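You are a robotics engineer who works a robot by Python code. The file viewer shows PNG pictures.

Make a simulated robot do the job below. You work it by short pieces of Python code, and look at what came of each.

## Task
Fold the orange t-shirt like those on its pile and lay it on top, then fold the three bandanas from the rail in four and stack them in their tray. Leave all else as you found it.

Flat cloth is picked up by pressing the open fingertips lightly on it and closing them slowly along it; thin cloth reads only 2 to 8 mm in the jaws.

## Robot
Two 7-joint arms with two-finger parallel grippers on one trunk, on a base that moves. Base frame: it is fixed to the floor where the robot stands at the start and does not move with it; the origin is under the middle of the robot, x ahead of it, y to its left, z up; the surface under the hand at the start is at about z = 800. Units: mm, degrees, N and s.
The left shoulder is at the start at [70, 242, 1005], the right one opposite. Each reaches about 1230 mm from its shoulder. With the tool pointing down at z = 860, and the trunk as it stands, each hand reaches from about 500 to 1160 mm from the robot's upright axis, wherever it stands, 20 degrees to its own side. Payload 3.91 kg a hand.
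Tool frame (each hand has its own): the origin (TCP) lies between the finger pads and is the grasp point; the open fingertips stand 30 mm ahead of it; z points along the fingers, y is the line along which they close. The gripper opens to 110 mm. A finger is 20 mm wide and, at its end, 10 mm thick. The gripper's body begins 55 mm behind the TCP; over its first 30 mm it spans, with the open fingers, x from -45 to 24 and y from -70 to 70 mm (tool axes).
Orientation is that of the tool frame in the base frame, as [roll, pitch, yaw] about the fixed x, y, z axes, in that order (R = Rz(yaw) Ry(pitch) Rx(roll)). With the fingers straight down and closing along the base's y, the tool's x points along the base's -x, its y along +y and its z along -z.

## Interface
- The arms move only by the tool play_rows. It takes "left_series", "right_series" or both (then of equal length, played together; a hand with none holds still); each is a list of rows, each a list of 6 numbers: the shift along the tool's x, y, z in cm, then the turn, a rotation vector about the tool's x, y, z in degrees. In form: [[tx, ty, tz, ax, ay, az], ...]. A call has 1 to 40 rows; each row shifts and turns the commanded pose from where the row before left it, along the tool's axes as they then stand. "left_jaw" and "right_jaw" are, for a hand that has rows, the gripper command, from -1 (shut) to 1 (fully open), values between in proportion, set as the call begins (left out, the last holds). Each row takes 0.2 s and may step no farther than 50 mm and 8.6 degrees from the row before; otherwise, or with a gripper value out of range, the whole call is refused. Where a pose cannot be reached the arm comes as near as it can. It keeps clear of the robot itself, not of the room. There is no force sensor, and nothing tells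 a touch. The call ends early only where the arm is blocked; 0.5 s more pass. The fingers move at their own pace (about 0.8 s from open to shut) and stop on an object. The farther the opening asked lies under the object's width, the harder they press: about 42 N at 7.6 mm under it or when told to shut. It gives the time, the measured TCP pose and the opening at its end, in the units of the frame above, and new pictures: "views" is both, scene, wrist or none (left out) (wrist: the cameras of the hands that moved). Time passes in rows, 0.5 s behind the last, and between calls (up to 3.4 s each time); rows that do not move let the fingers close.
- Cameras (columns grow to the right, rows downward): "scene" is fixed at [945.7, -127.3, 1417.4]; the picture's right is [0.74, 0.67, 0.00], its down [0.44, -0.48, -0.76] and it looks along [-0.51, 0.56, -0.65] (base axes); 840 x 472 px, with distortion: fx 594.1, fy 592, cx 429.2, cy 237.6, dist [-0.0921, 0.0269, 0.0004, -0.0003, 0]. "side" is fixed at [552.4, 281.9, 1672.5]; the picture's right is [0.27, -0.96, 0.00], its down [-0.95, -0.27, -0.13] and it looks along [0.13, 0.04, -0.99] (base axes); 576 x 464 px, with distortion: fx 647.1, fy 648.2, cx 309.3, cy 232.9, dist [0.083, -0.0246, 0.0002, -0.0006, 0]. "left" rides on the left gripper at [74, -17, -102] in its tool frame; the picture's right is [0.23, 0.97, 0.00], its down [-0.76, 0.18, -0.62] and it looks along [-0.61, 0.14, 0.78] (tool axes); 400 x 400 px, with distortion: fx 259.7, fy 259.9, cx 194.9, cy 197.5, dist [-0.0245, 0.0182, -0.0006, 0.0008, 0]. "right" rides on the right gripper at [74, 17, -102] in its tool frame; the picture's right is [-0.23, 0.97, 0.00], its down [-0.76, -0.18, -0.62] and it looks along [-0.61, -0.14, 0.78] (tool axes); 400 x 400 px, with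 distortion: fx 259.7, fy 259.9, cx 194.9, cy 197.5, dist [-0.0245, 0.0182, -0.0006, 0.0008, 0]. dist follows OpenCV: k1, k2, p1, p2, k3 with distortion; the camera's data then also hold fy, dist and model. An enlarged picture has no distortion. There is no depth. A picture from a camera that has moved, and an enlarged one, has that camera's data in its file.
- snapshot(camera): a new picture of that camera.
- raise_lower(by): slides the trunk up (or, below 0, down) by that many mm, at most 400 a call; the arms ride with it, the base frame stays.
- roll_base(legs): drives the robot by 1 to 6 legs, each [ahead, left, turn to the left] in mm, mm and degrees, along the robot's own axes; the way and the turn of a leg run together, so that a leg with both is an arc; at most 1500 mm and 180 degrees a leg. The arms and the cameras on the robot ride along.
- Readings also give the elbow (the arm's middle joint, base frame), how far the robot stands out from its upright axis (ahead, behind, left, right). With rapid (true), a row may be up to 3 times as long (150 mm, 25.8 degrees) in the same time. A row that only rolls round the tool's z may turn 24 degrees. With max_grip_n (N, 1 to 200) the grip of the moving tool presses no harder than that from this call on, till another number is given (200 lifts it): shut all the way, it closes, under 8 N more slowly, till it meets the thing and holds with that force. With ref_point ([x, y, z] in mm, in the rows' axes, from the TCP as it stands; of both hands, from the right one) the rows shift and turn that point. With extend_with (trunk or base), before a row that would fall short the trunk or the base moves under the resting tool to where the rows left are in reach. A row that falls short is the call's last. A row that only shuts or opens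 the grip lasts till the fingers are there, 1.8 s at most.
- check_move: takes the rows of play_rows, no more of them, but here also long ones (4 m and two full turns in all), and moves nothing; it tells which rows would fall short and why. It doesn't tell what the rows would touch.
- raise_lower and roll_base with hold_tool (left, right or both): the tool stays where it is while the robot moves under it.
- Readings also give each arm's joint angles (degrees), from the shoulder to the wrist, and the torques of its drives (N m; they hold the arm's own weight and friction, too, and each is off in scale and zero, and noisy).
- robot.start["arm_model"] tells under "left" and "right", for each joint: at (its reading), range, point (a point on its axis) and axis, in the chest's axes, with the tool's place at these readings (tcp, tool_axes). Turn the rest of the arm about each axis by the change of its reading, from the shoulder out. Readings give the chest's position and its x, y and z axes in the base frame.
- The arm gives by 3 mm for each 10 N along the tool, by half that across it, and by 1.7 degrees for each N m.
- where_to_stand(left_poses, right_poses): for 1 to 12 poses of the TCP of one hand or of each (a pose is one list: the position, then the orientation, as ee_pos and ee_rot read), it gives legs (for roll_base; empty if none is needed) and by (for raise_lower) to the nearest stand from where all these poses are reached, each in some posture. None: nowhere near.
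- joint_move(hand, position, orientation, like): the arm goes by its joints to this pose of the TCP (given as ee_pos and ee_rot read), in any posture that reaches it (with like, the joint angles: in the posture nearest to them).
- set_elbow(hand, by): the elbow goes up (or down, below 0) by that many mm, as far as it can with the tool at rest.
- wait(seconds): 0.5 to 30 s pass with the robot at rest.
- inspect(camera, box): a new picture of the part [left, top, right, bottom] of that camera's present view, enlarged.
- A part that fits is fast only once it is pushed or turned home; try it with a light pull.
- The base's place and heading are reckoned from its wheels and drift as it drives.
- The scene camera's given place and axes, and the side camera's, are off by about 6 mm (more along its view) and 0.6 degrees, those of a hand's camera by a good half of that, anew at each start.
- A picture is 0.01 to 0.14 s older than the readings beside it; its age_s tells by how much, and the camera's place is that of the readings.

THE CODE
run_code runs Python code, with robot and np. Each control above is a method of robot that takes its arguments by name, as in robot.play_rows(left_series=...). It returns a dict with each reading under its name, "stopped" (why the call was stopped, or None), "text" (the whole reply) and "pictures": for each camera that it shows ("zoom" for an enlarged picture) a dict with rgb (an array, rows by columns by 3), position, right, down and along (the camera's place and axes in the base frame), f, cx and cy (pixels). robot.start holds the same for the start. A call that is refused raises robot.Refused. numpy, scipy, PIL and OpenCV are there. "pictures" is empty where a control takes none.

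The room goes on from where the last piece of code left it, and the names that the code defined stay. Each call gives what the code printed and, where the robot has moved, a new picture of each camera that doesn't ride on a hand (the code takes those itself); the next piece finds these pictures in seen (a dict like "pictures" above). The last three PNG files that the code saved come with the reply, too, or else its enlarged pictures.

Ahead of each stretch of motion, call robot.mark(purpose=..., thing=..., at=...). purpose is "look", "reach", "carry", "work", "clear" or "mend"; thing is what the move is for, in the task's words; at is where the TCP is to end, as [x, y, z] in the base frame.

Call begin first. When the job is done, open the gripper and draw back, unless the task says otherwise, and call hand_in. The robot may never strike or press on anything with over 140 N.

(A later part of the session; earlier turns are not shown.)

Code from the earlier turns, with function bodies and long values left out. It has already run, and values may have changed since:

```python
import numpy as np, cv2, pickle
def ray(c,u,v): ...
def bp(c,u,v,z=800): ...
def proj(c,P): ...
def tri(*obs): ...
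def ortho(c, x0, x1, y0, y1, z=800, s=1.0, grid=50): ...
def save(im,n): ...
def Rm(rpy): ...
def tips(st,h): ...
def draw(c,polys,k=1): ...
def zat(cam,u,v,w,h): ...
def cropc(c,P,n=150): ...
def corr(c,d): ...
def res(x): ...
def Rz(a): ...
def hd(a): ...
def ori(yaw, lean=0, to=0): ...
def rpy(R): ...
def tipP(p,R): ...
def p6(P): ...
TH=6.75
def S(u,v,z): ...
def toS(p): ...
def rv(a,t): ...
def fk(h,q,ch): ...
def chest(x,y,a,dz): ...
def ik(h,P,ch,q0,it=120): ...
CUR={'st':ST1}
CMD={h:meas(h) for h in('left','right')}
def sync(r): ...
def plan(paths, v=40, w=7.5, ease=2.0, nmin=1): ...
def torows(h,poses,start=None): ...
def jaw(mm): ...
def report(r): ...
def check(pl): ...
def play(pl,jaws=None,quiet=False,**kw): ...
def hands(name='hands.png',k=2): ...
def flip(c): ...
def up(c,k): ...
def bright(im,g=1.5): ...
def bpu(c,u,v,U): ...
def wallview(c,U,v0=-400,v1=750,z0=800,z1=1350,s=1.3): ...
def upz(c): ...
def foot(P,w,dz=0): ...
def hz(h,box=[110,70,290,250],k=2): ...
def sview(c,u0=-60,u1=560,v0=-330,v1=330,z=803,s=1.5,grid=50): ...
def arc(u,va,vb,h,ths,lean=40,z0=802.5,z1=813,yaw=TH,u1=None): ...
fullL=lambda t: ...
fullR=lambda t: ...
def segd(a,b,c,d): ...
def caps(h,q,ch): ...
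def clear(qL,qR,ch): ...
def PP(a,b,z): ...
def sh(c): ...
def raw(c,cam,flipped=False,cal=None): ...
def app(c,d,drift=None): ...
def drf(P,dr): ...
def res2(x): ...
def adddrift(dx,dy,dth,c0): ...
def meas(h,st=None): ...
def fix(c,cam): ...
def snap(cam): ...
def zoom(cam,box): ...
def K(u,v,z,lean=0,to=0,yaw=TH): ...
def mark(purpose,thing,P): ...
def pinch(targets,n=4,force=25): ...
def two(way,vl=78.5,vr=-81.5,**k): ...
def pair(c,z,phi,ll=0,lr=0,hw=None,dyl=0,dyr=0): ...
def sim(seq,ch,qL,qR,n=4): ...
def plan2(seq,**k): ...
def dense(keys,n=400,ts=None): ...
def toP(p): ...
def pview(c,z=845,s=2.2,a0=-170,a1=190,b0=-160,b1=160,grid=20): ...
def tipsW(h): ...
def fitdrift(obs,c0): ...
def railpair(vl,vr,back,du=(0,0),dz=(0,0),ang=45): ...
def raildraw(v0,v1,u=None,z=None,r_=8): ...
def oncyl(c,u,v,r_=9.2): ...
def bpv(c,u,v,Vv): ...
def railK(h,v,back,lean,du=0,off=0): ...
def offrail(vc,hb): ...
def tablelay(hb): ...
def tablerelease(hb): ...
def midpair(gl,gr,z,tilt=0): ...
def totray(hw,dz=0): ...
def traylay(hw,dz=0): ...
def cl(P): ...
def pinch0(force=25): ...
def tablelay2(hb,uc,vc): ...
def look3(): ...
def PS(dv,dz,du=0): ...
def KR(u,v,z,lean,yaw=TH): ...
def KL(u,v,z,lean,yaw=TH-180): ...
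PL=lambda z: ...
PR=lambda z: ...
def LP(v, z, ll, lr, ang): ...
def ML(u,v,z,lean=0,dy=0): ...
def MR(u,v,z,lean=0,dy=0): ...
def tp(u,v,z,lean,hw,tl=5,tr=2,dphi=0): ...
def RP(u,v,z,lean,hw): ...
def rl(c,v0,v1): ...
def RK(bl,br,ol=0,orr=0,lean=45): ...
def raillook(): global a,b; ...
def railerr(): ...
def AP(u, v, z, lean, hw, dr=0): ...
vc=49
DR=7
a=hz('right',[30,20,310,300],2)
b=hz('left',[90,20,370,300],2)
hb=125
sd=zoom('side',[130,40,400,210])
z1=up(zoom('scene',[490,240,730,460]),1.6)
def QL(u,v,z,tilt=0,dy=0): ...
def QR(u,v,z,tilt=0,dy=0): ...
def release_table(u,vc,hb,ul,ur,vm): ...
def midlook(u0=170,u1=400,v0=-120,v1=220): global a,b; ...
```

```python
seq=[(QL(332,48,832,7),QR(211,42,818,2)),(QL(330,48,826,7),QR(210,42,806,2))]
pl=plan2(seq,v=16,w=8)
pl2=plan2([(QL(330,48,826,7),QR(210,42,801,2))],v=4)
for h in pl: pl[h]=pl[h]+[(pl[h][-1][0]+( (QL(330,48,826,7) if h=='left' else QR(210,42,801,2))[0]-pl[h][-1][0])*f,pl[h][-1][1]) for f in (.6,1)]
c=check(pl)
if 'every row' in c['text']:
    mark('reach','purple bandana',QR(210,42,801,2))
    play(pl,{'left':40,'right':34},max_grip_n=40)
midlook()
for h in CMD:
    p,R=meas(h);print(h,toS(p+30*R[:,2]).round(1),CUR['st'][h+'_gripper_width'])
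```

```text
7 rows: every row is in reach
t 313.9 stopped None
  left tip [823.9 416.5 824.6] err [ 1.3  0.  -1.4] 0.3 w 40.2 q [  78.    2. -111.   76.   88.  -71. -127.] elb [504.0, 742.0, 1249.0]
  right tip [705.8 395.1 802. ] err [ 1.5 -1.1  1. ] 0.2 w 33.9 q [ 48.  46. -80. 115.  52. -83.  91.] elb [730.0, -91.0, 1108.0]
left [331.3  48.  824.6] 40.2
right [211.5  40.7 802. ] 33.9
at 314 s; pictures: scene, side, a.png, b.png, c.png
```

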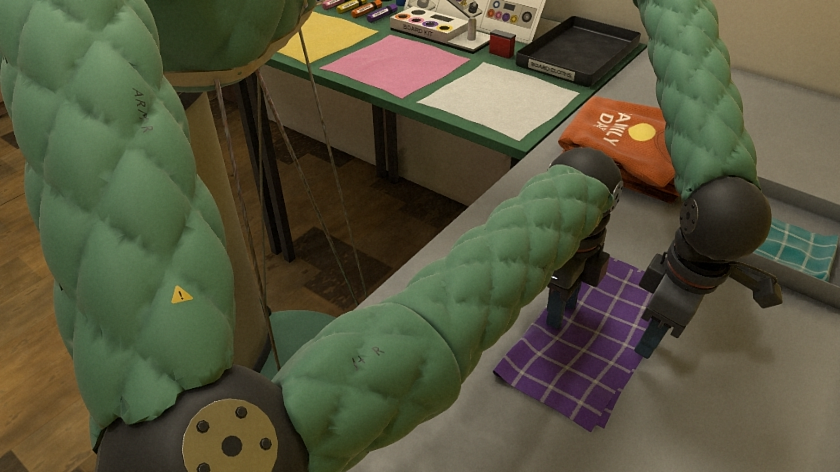

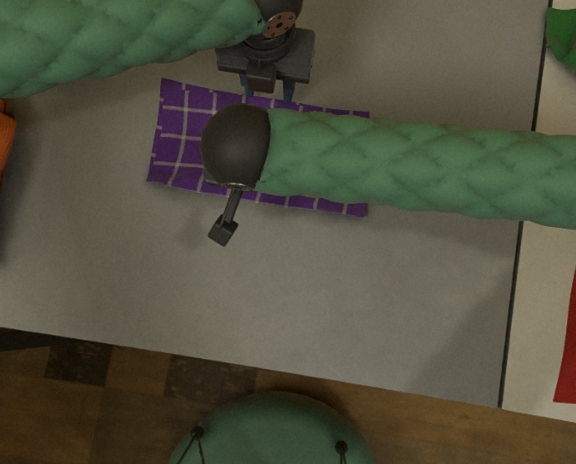

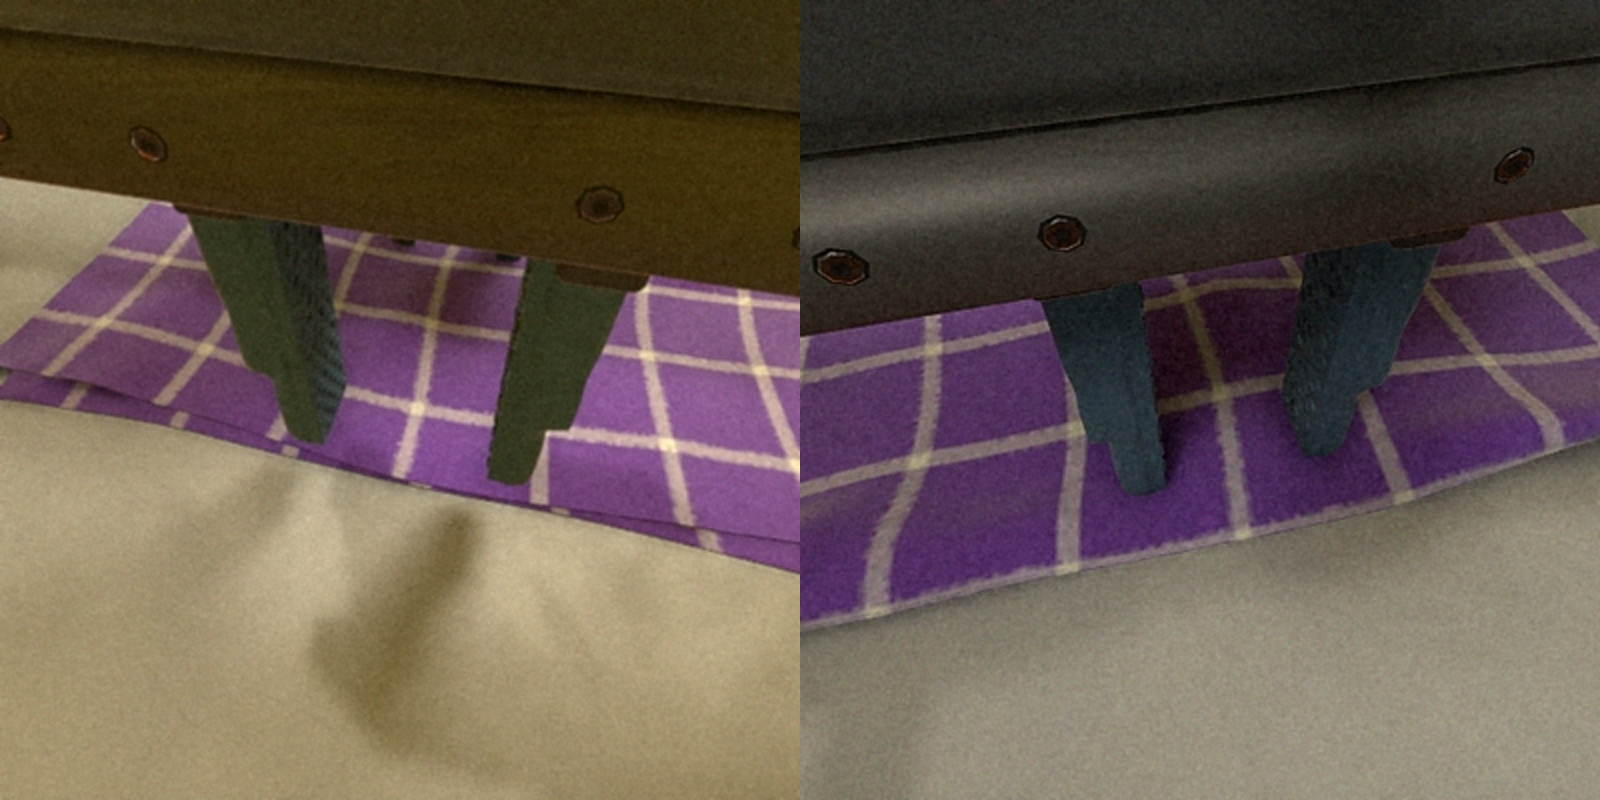

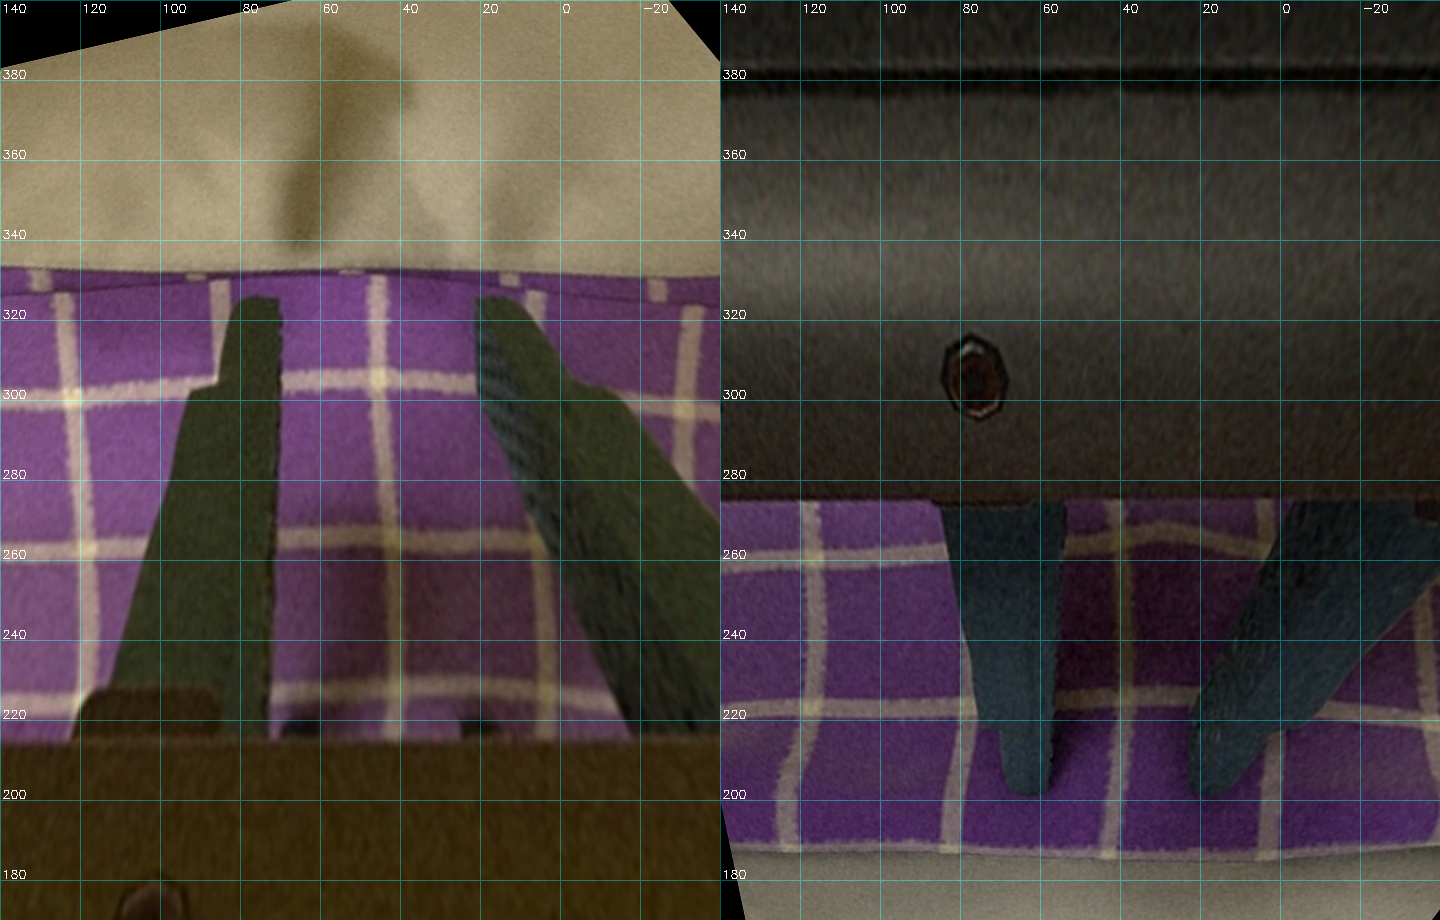

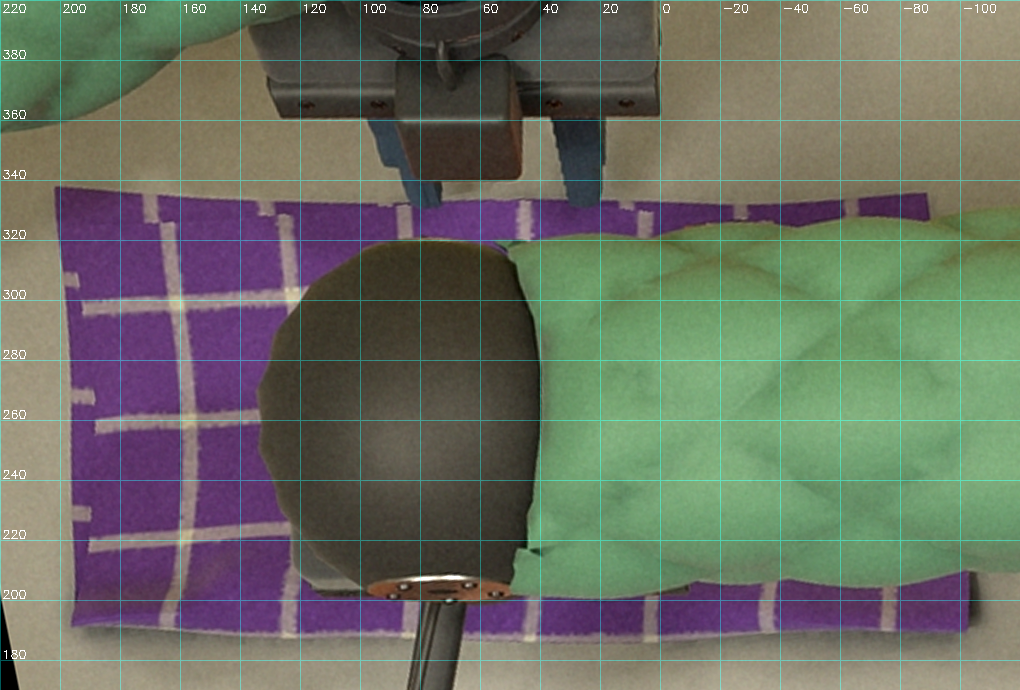

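```python
mark('work','purple bandana',QR(210,42,801,2))
play({'right':[CMD['right']]},{'right':0},max_grip_n=7.5)
midlook()
```

```text
t 316.3 stopped None
  left tip [823.8 416.3 825. ] err [ 1.2 -0.2 -1. ] 0.3 w 40.2 q [  78.    2. -111.   76.   88.  -71. -127.] elb [504.0, 742.0, 1249.0]
  right tip [706.  395.5 801.9] err [ 1.9 -0.9  0.9] 0.4 w 2.0 q [ 48.  47. -79. 115.  53. -83.  91.] elb [729.0, -91.0, 1108.0]
at 316 s; pictures: scene, side, a.png, b.png, c.png
```

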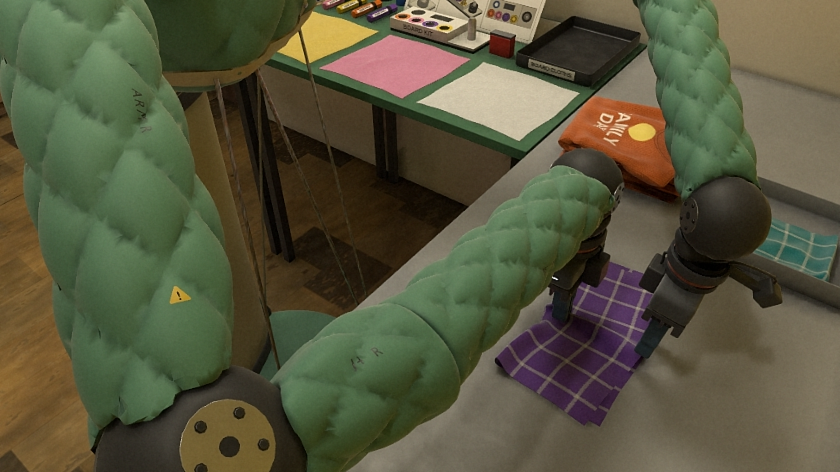

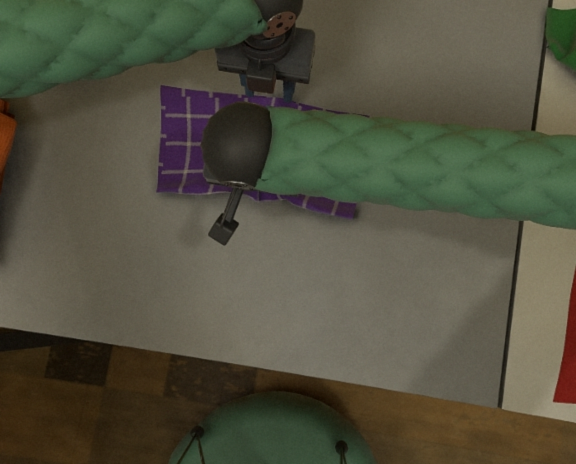

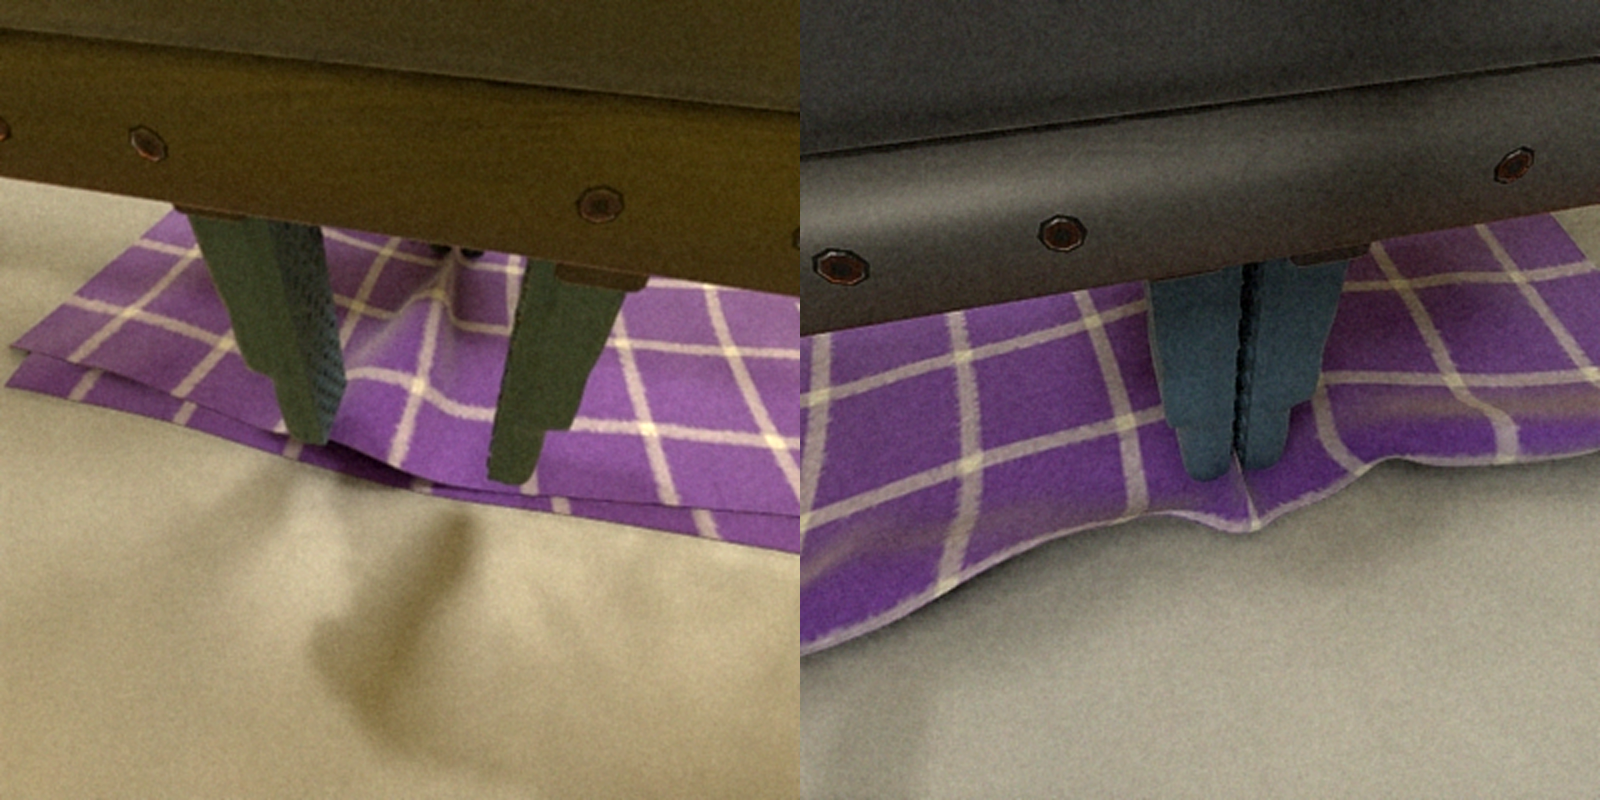

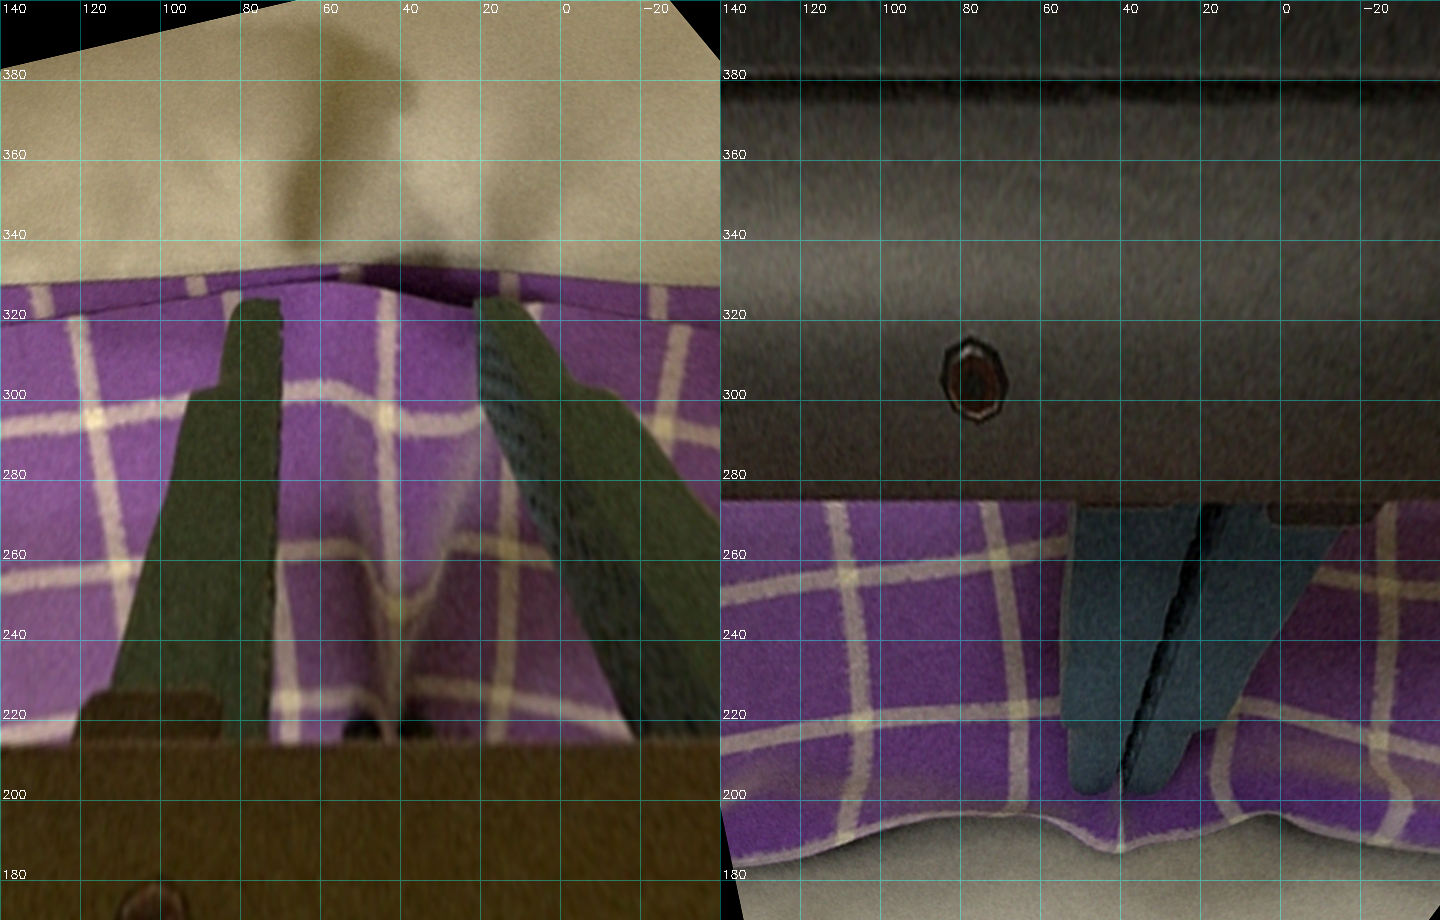

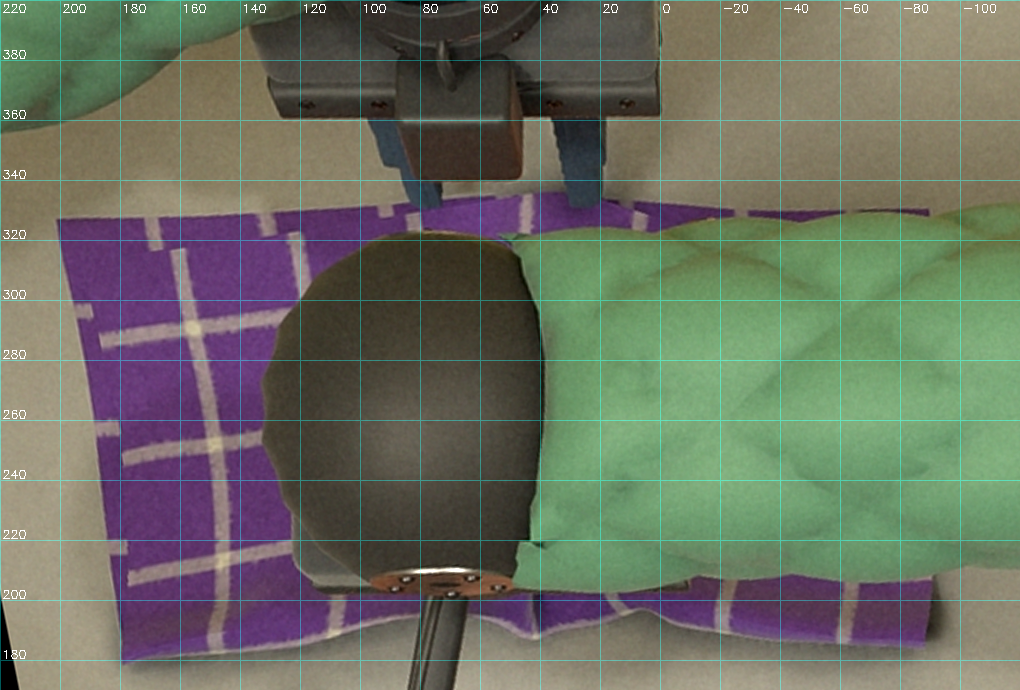

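```python
pl={'right':[QR(210,42,803,2),QR(209,42,806,2),QR(206,42,807,2),QR(203,42,807,2)]}
mark('work','purple bandana',pl['right'][-1])
play(pl,{'right':0},max_grip_n=25)
midlook()
```

```text
t 317.6 stopped None
  left tip [823.9 416.3 824.9] err [ 1.3 -0.2 -1.1] 0.3 w 40.2 q [  78.    2. -111.   76.   88.  -71. -126.] elb [504.0, 742.0, 1250.0]
  right tip [698.7 394.9 807. ] err [ 1.4 -0.7  0. ] 0.3 w 2.0 q [ 48.  47. -80. 116.  52. -83.  92.] elb [731.0, -92.0, 1111.0]
at 318 s; pictures: scene, side, a.png, b.png, c.png
```

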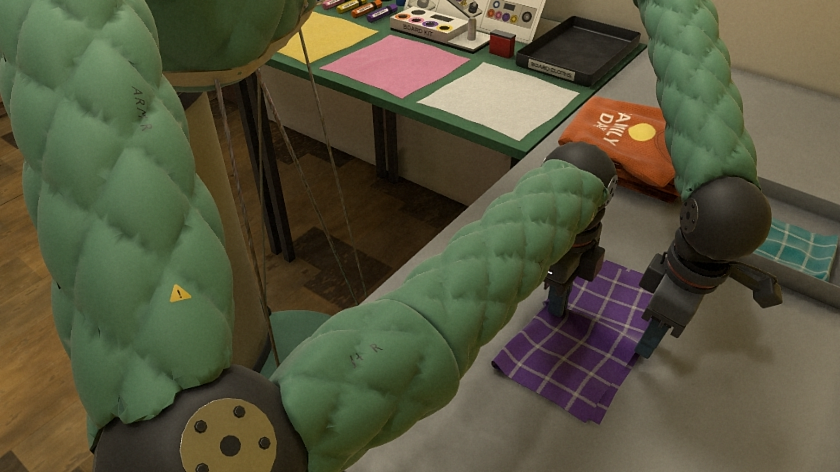

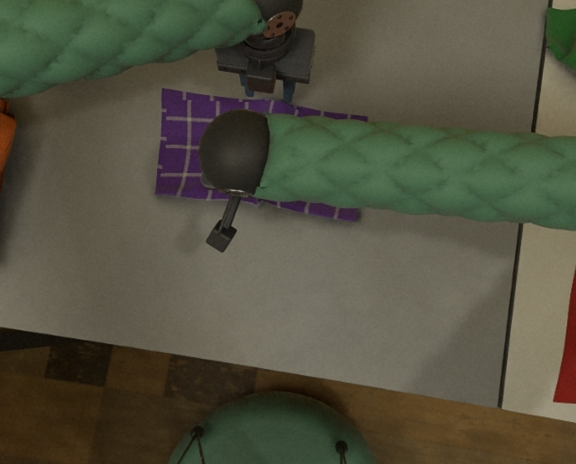

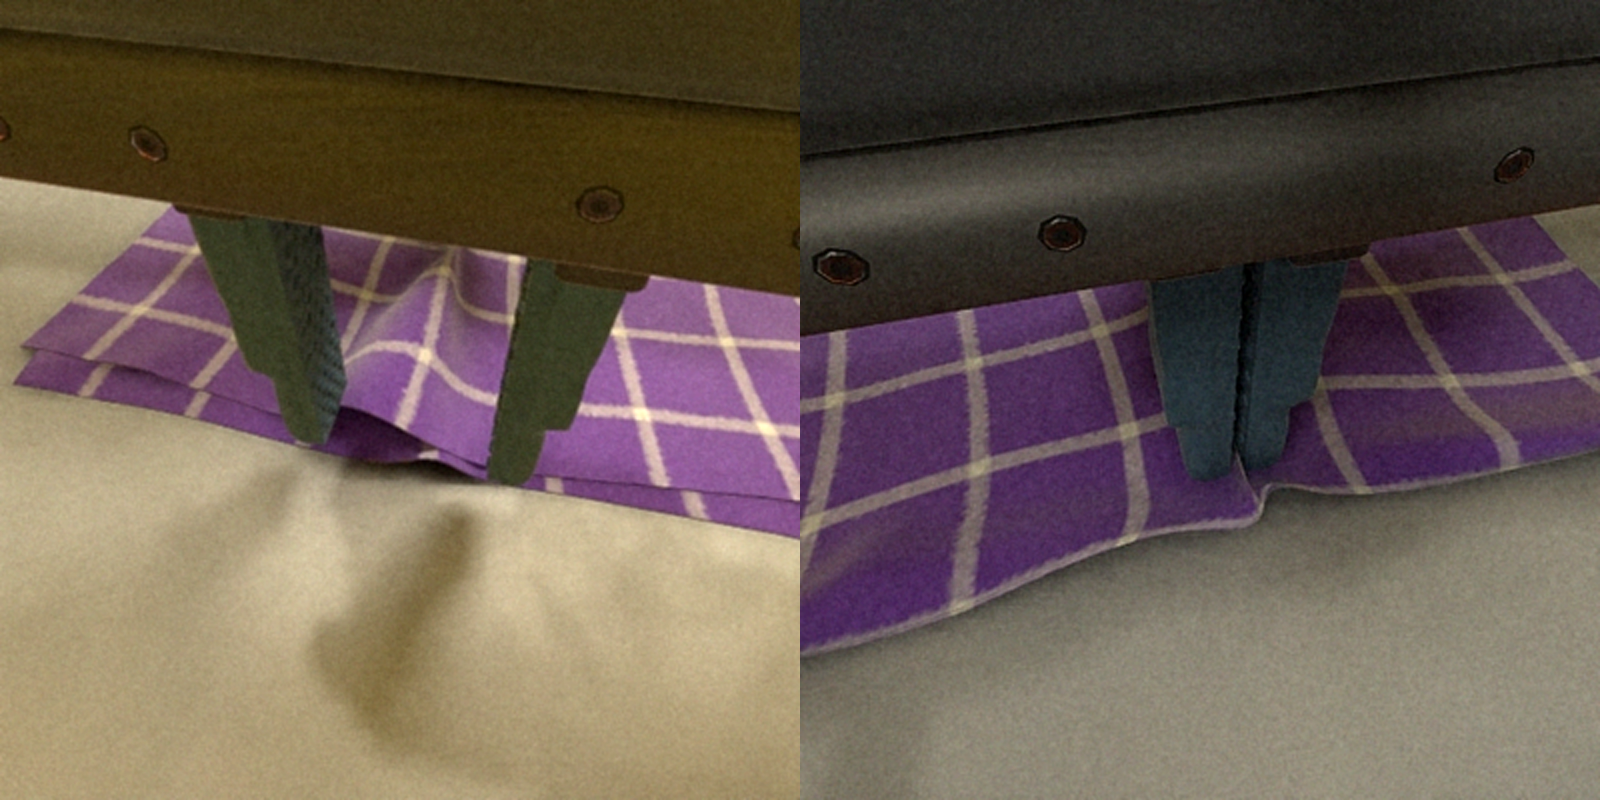

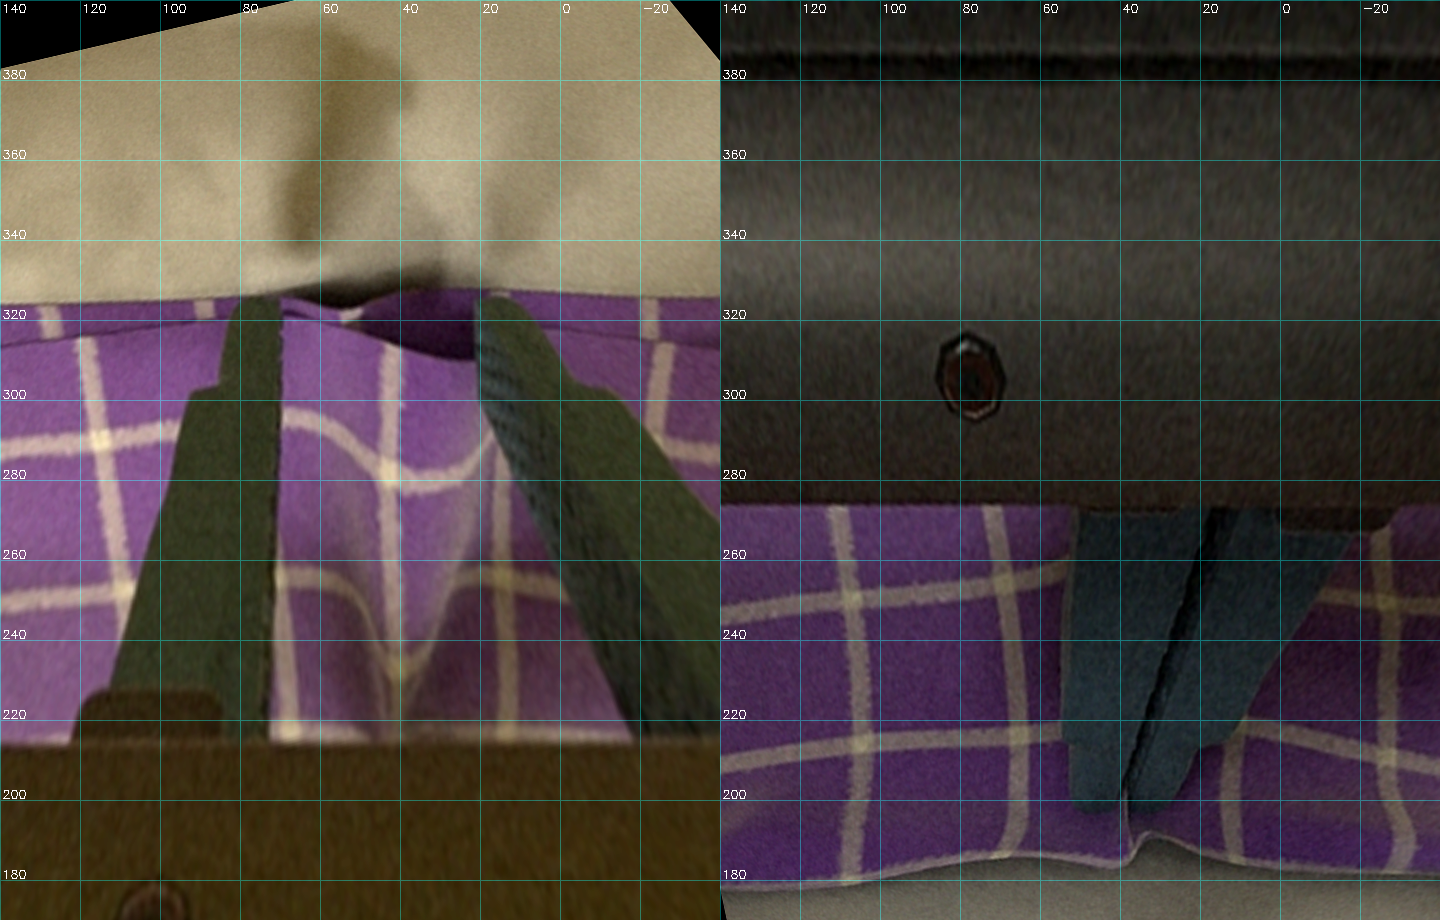

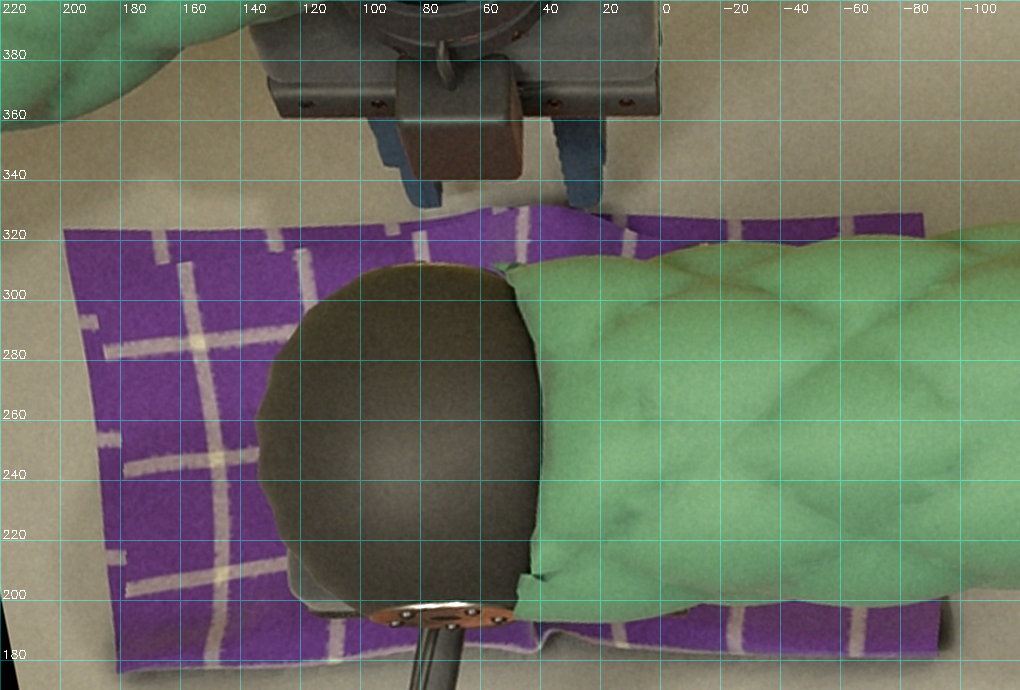

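```python
b=hz('left',[110,90,290,200],2)
P=QL(316,48,802,12)
im=draw(b,foot(P,50))
save(bright(im,1.8),'a.png')
save(bright(sview(b,295,345,-10,110,801.5,12,5),1.8),'b.png')
sc=zoom('scene',[590,290,690,390]);save(bright(up(sc,2)['rgb'],1.8),'c.png')
for f in foot(P,50): print([toS(p).round(1) for p in f])
```

```text
[array([325.8,  23. , 799.9]), array([306.2,  23. , 804.1]), array([306.2,  13. , 804.1]), array([325.8,  13. , 799.9])]
[array([325.8,  73. , 799.9]), array([306.2,  73. , 804.1]), array([306.2,  83. , 804.1]), array([325.8,  83. , 799.9])]
at 318 s; pictures: a.png, b.png, c.png
```

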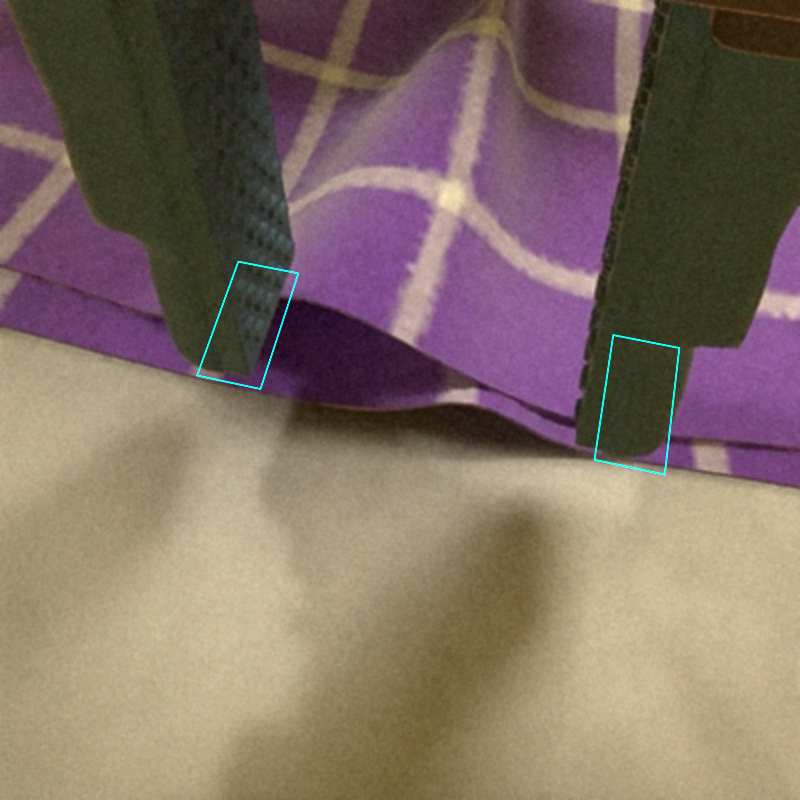

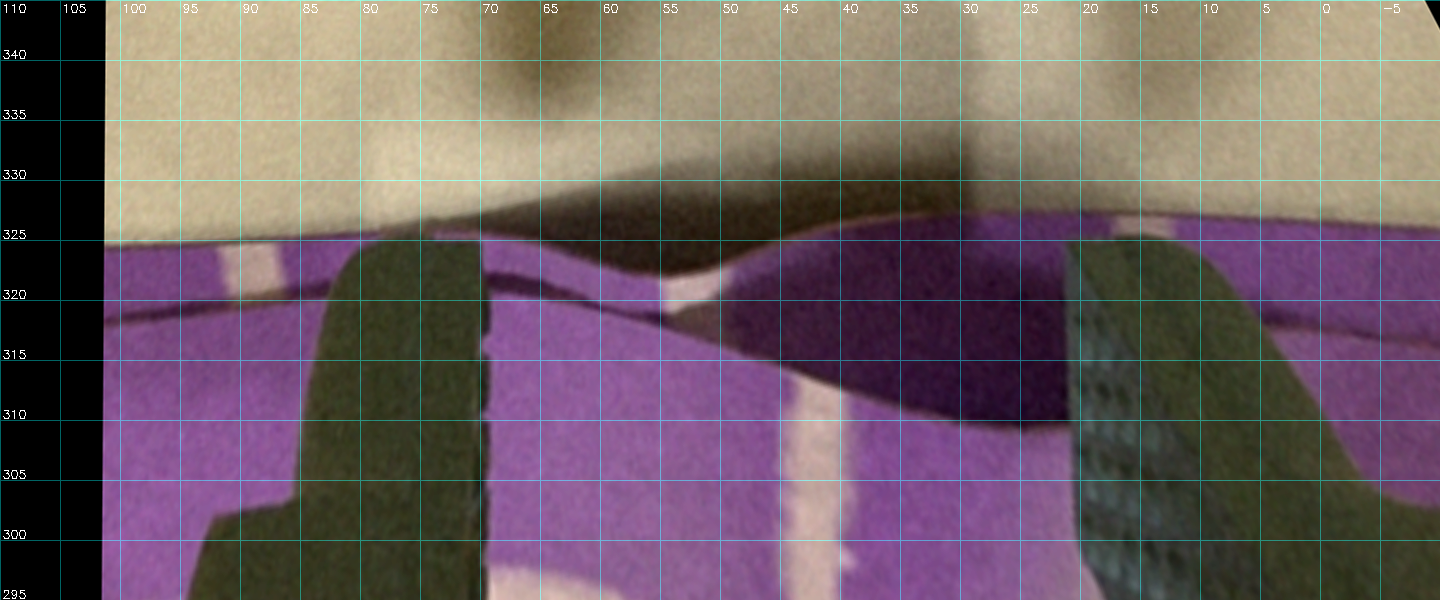

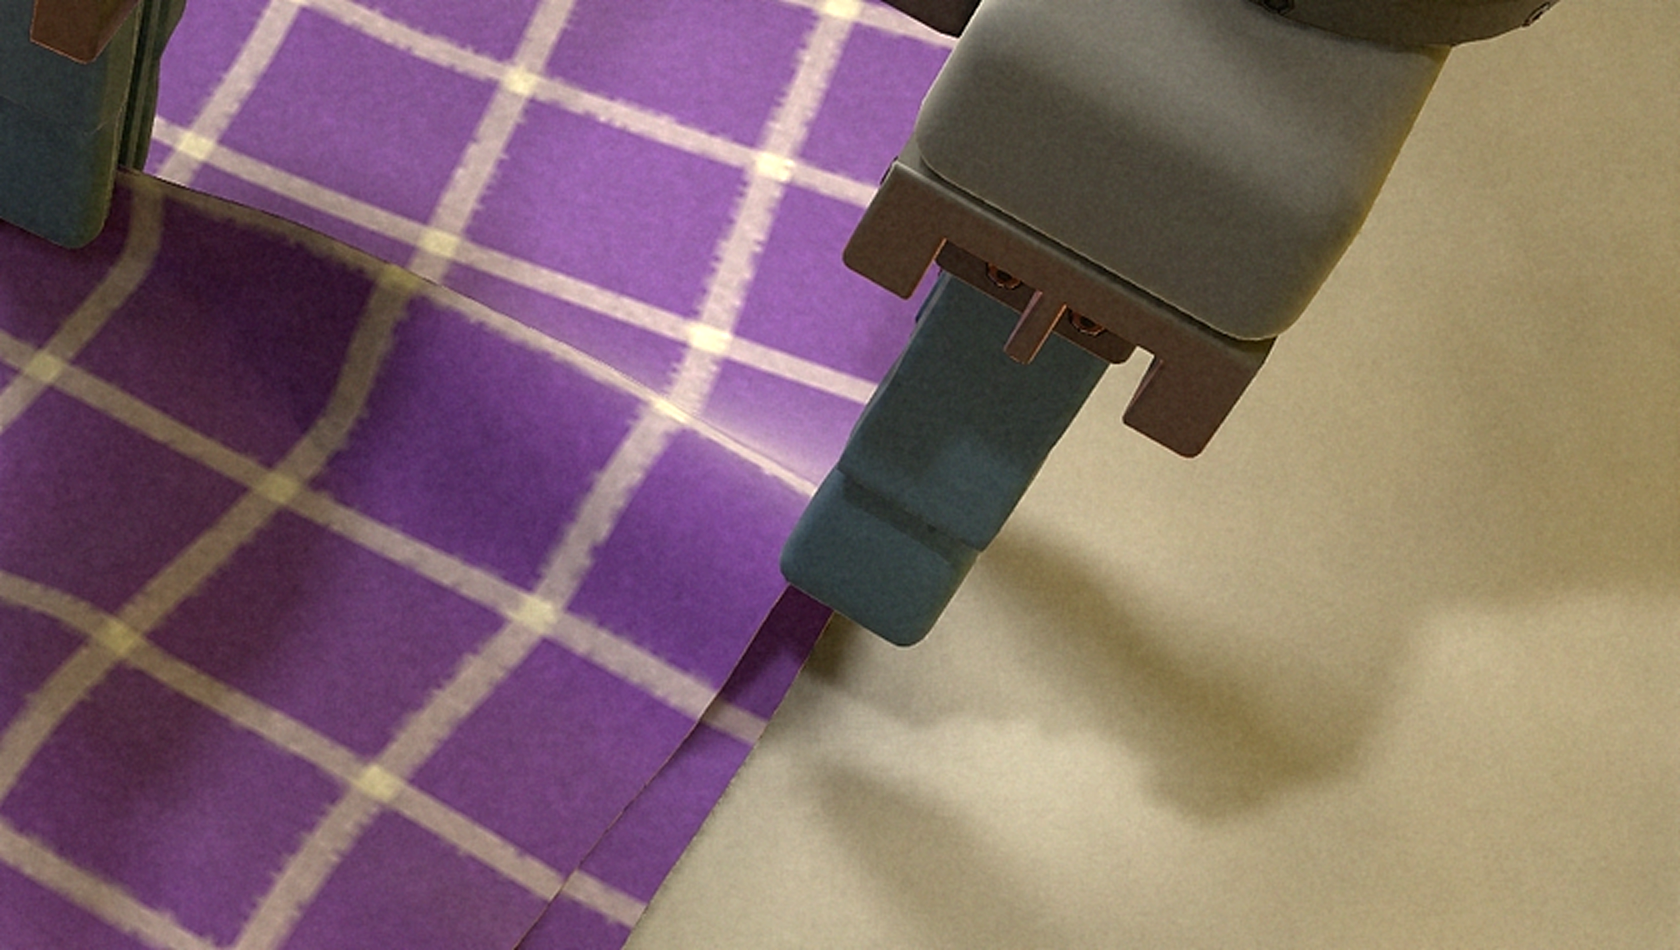

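```python
pl=plan({'left':[QL(318,48,814,13),QL(315.5,48,806,14)]},v=12,w=5)
pl['left']+=[QL(315.5,48,802.8,14),QL(315.5,48,800.8,14)]
c=check(pl)
if 'every row' in c['text']:
    mark('reach','purple bandana',pl['left'][-1])
    play(pl,{'left':50})
b=hz('left',[110,90,290,200],2)
save(bright(b['rgb'],1.8),'a.png')
sc=zoom('scene',[590,290,690,390]);save(bright(up(sc,1)['rgb'],1.8),'c.png')
```

```text
6 rows: every row is in reach
t 319.1 stopped None
  left tip [809.5 414.3 803.3] err [ 1.1 -0.3  2.5] 0.3 w 49.9 q [  76.    0. -111.   72.   94.  -74. -130.] elb [506.0, 728.0, 1231.0]
  right tip [698.5 394.3 806.8] err [ 1.2 -1.3 -0.2] 0.3 w 2.0 q [ 48.  47. -80. 116.  52. -83.  92.] elb [731.0, -92.0, 1111.0]
at 319 s; pictures: scene, side, a.png, c.png
```

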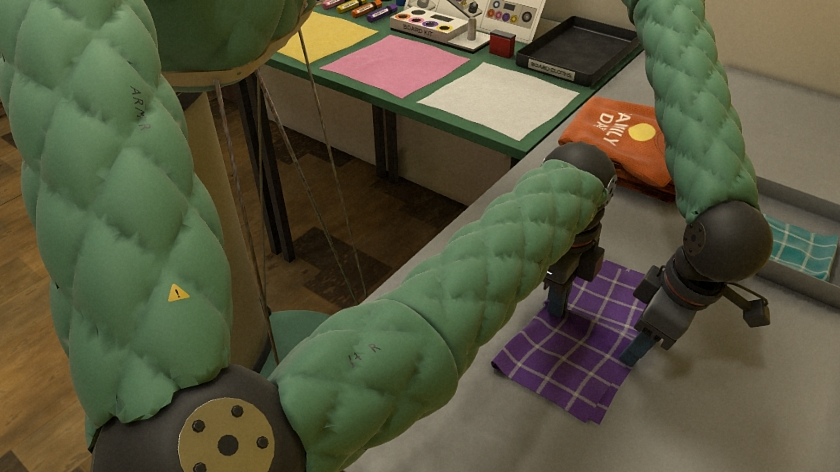

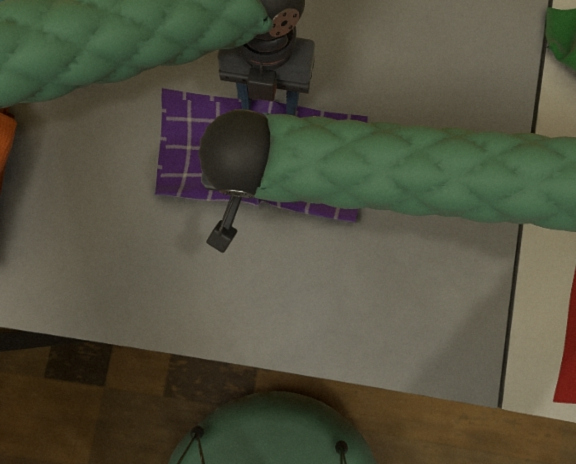

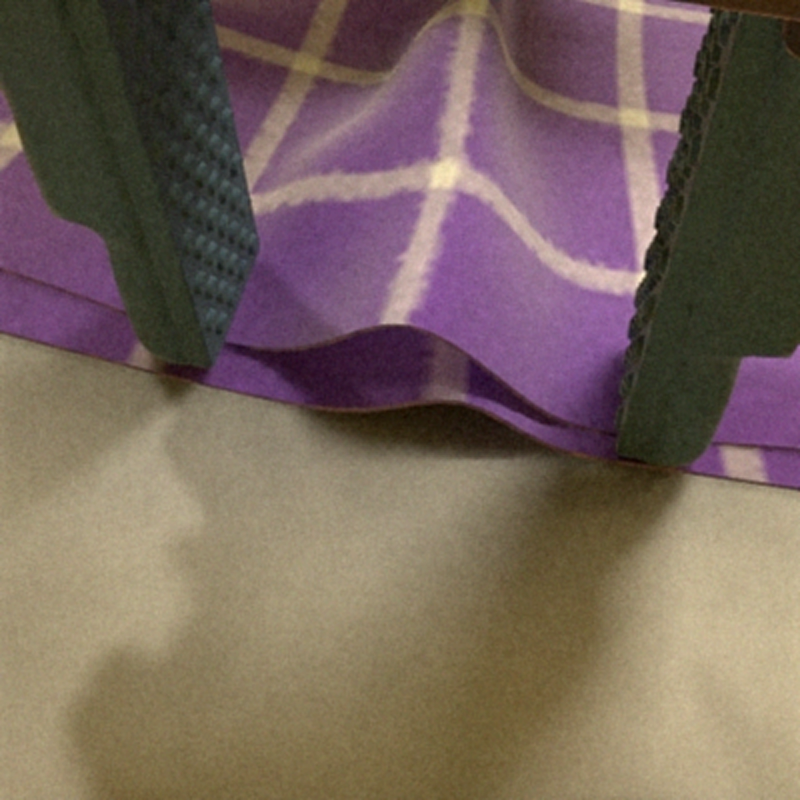

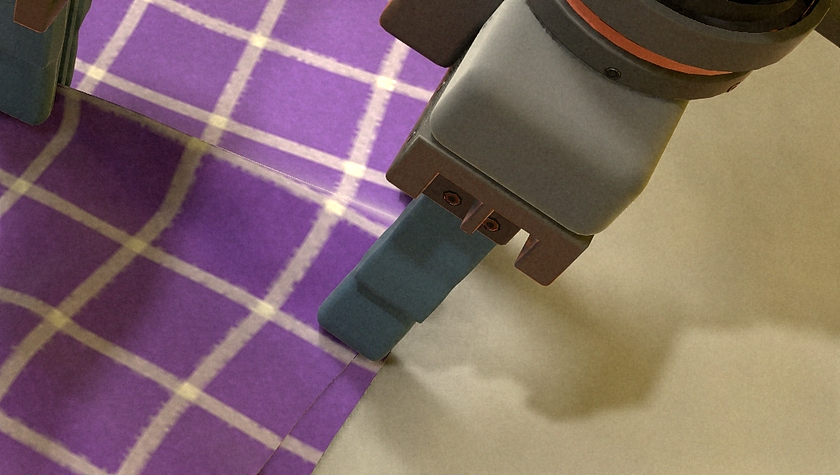

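```python
mark('work','purple bandana',CMD['left'])
play({'left':[CMD['left']]},{'left':0},max_grip_n=7.5)
b=hz('left',[110,70,290,230],2)
a=hz('right',[110,70,290,230],2)
save(bright(np.hstack([b['rgb'],a['rgb']]),1.8),'a.png')
sc=zoom('scene',[480,240,700,440]);save(bright(up(sc,1)['rgb'],1.8),'c.png')
```

```text
t 322.7 stopped None
  left tip [810.1 414.4 803.3] err [ 1.8 -0.3  2.5] 0.4 w 3.1 q [  76.    0. -111.   72.   94.  -75. -130.] elb [506.0, 727.0, 1230.0]
  right tip [698.8 394.6 806.7] err [ 1.5 -1.  -0.3] 0.3 w 2.0 q [ 48.  47. -80. 116.  52. -83.  92.] elb [731.0, -92.0, 1111.0]
at 323 s; pictures: scene, side, a.png, c.png
```

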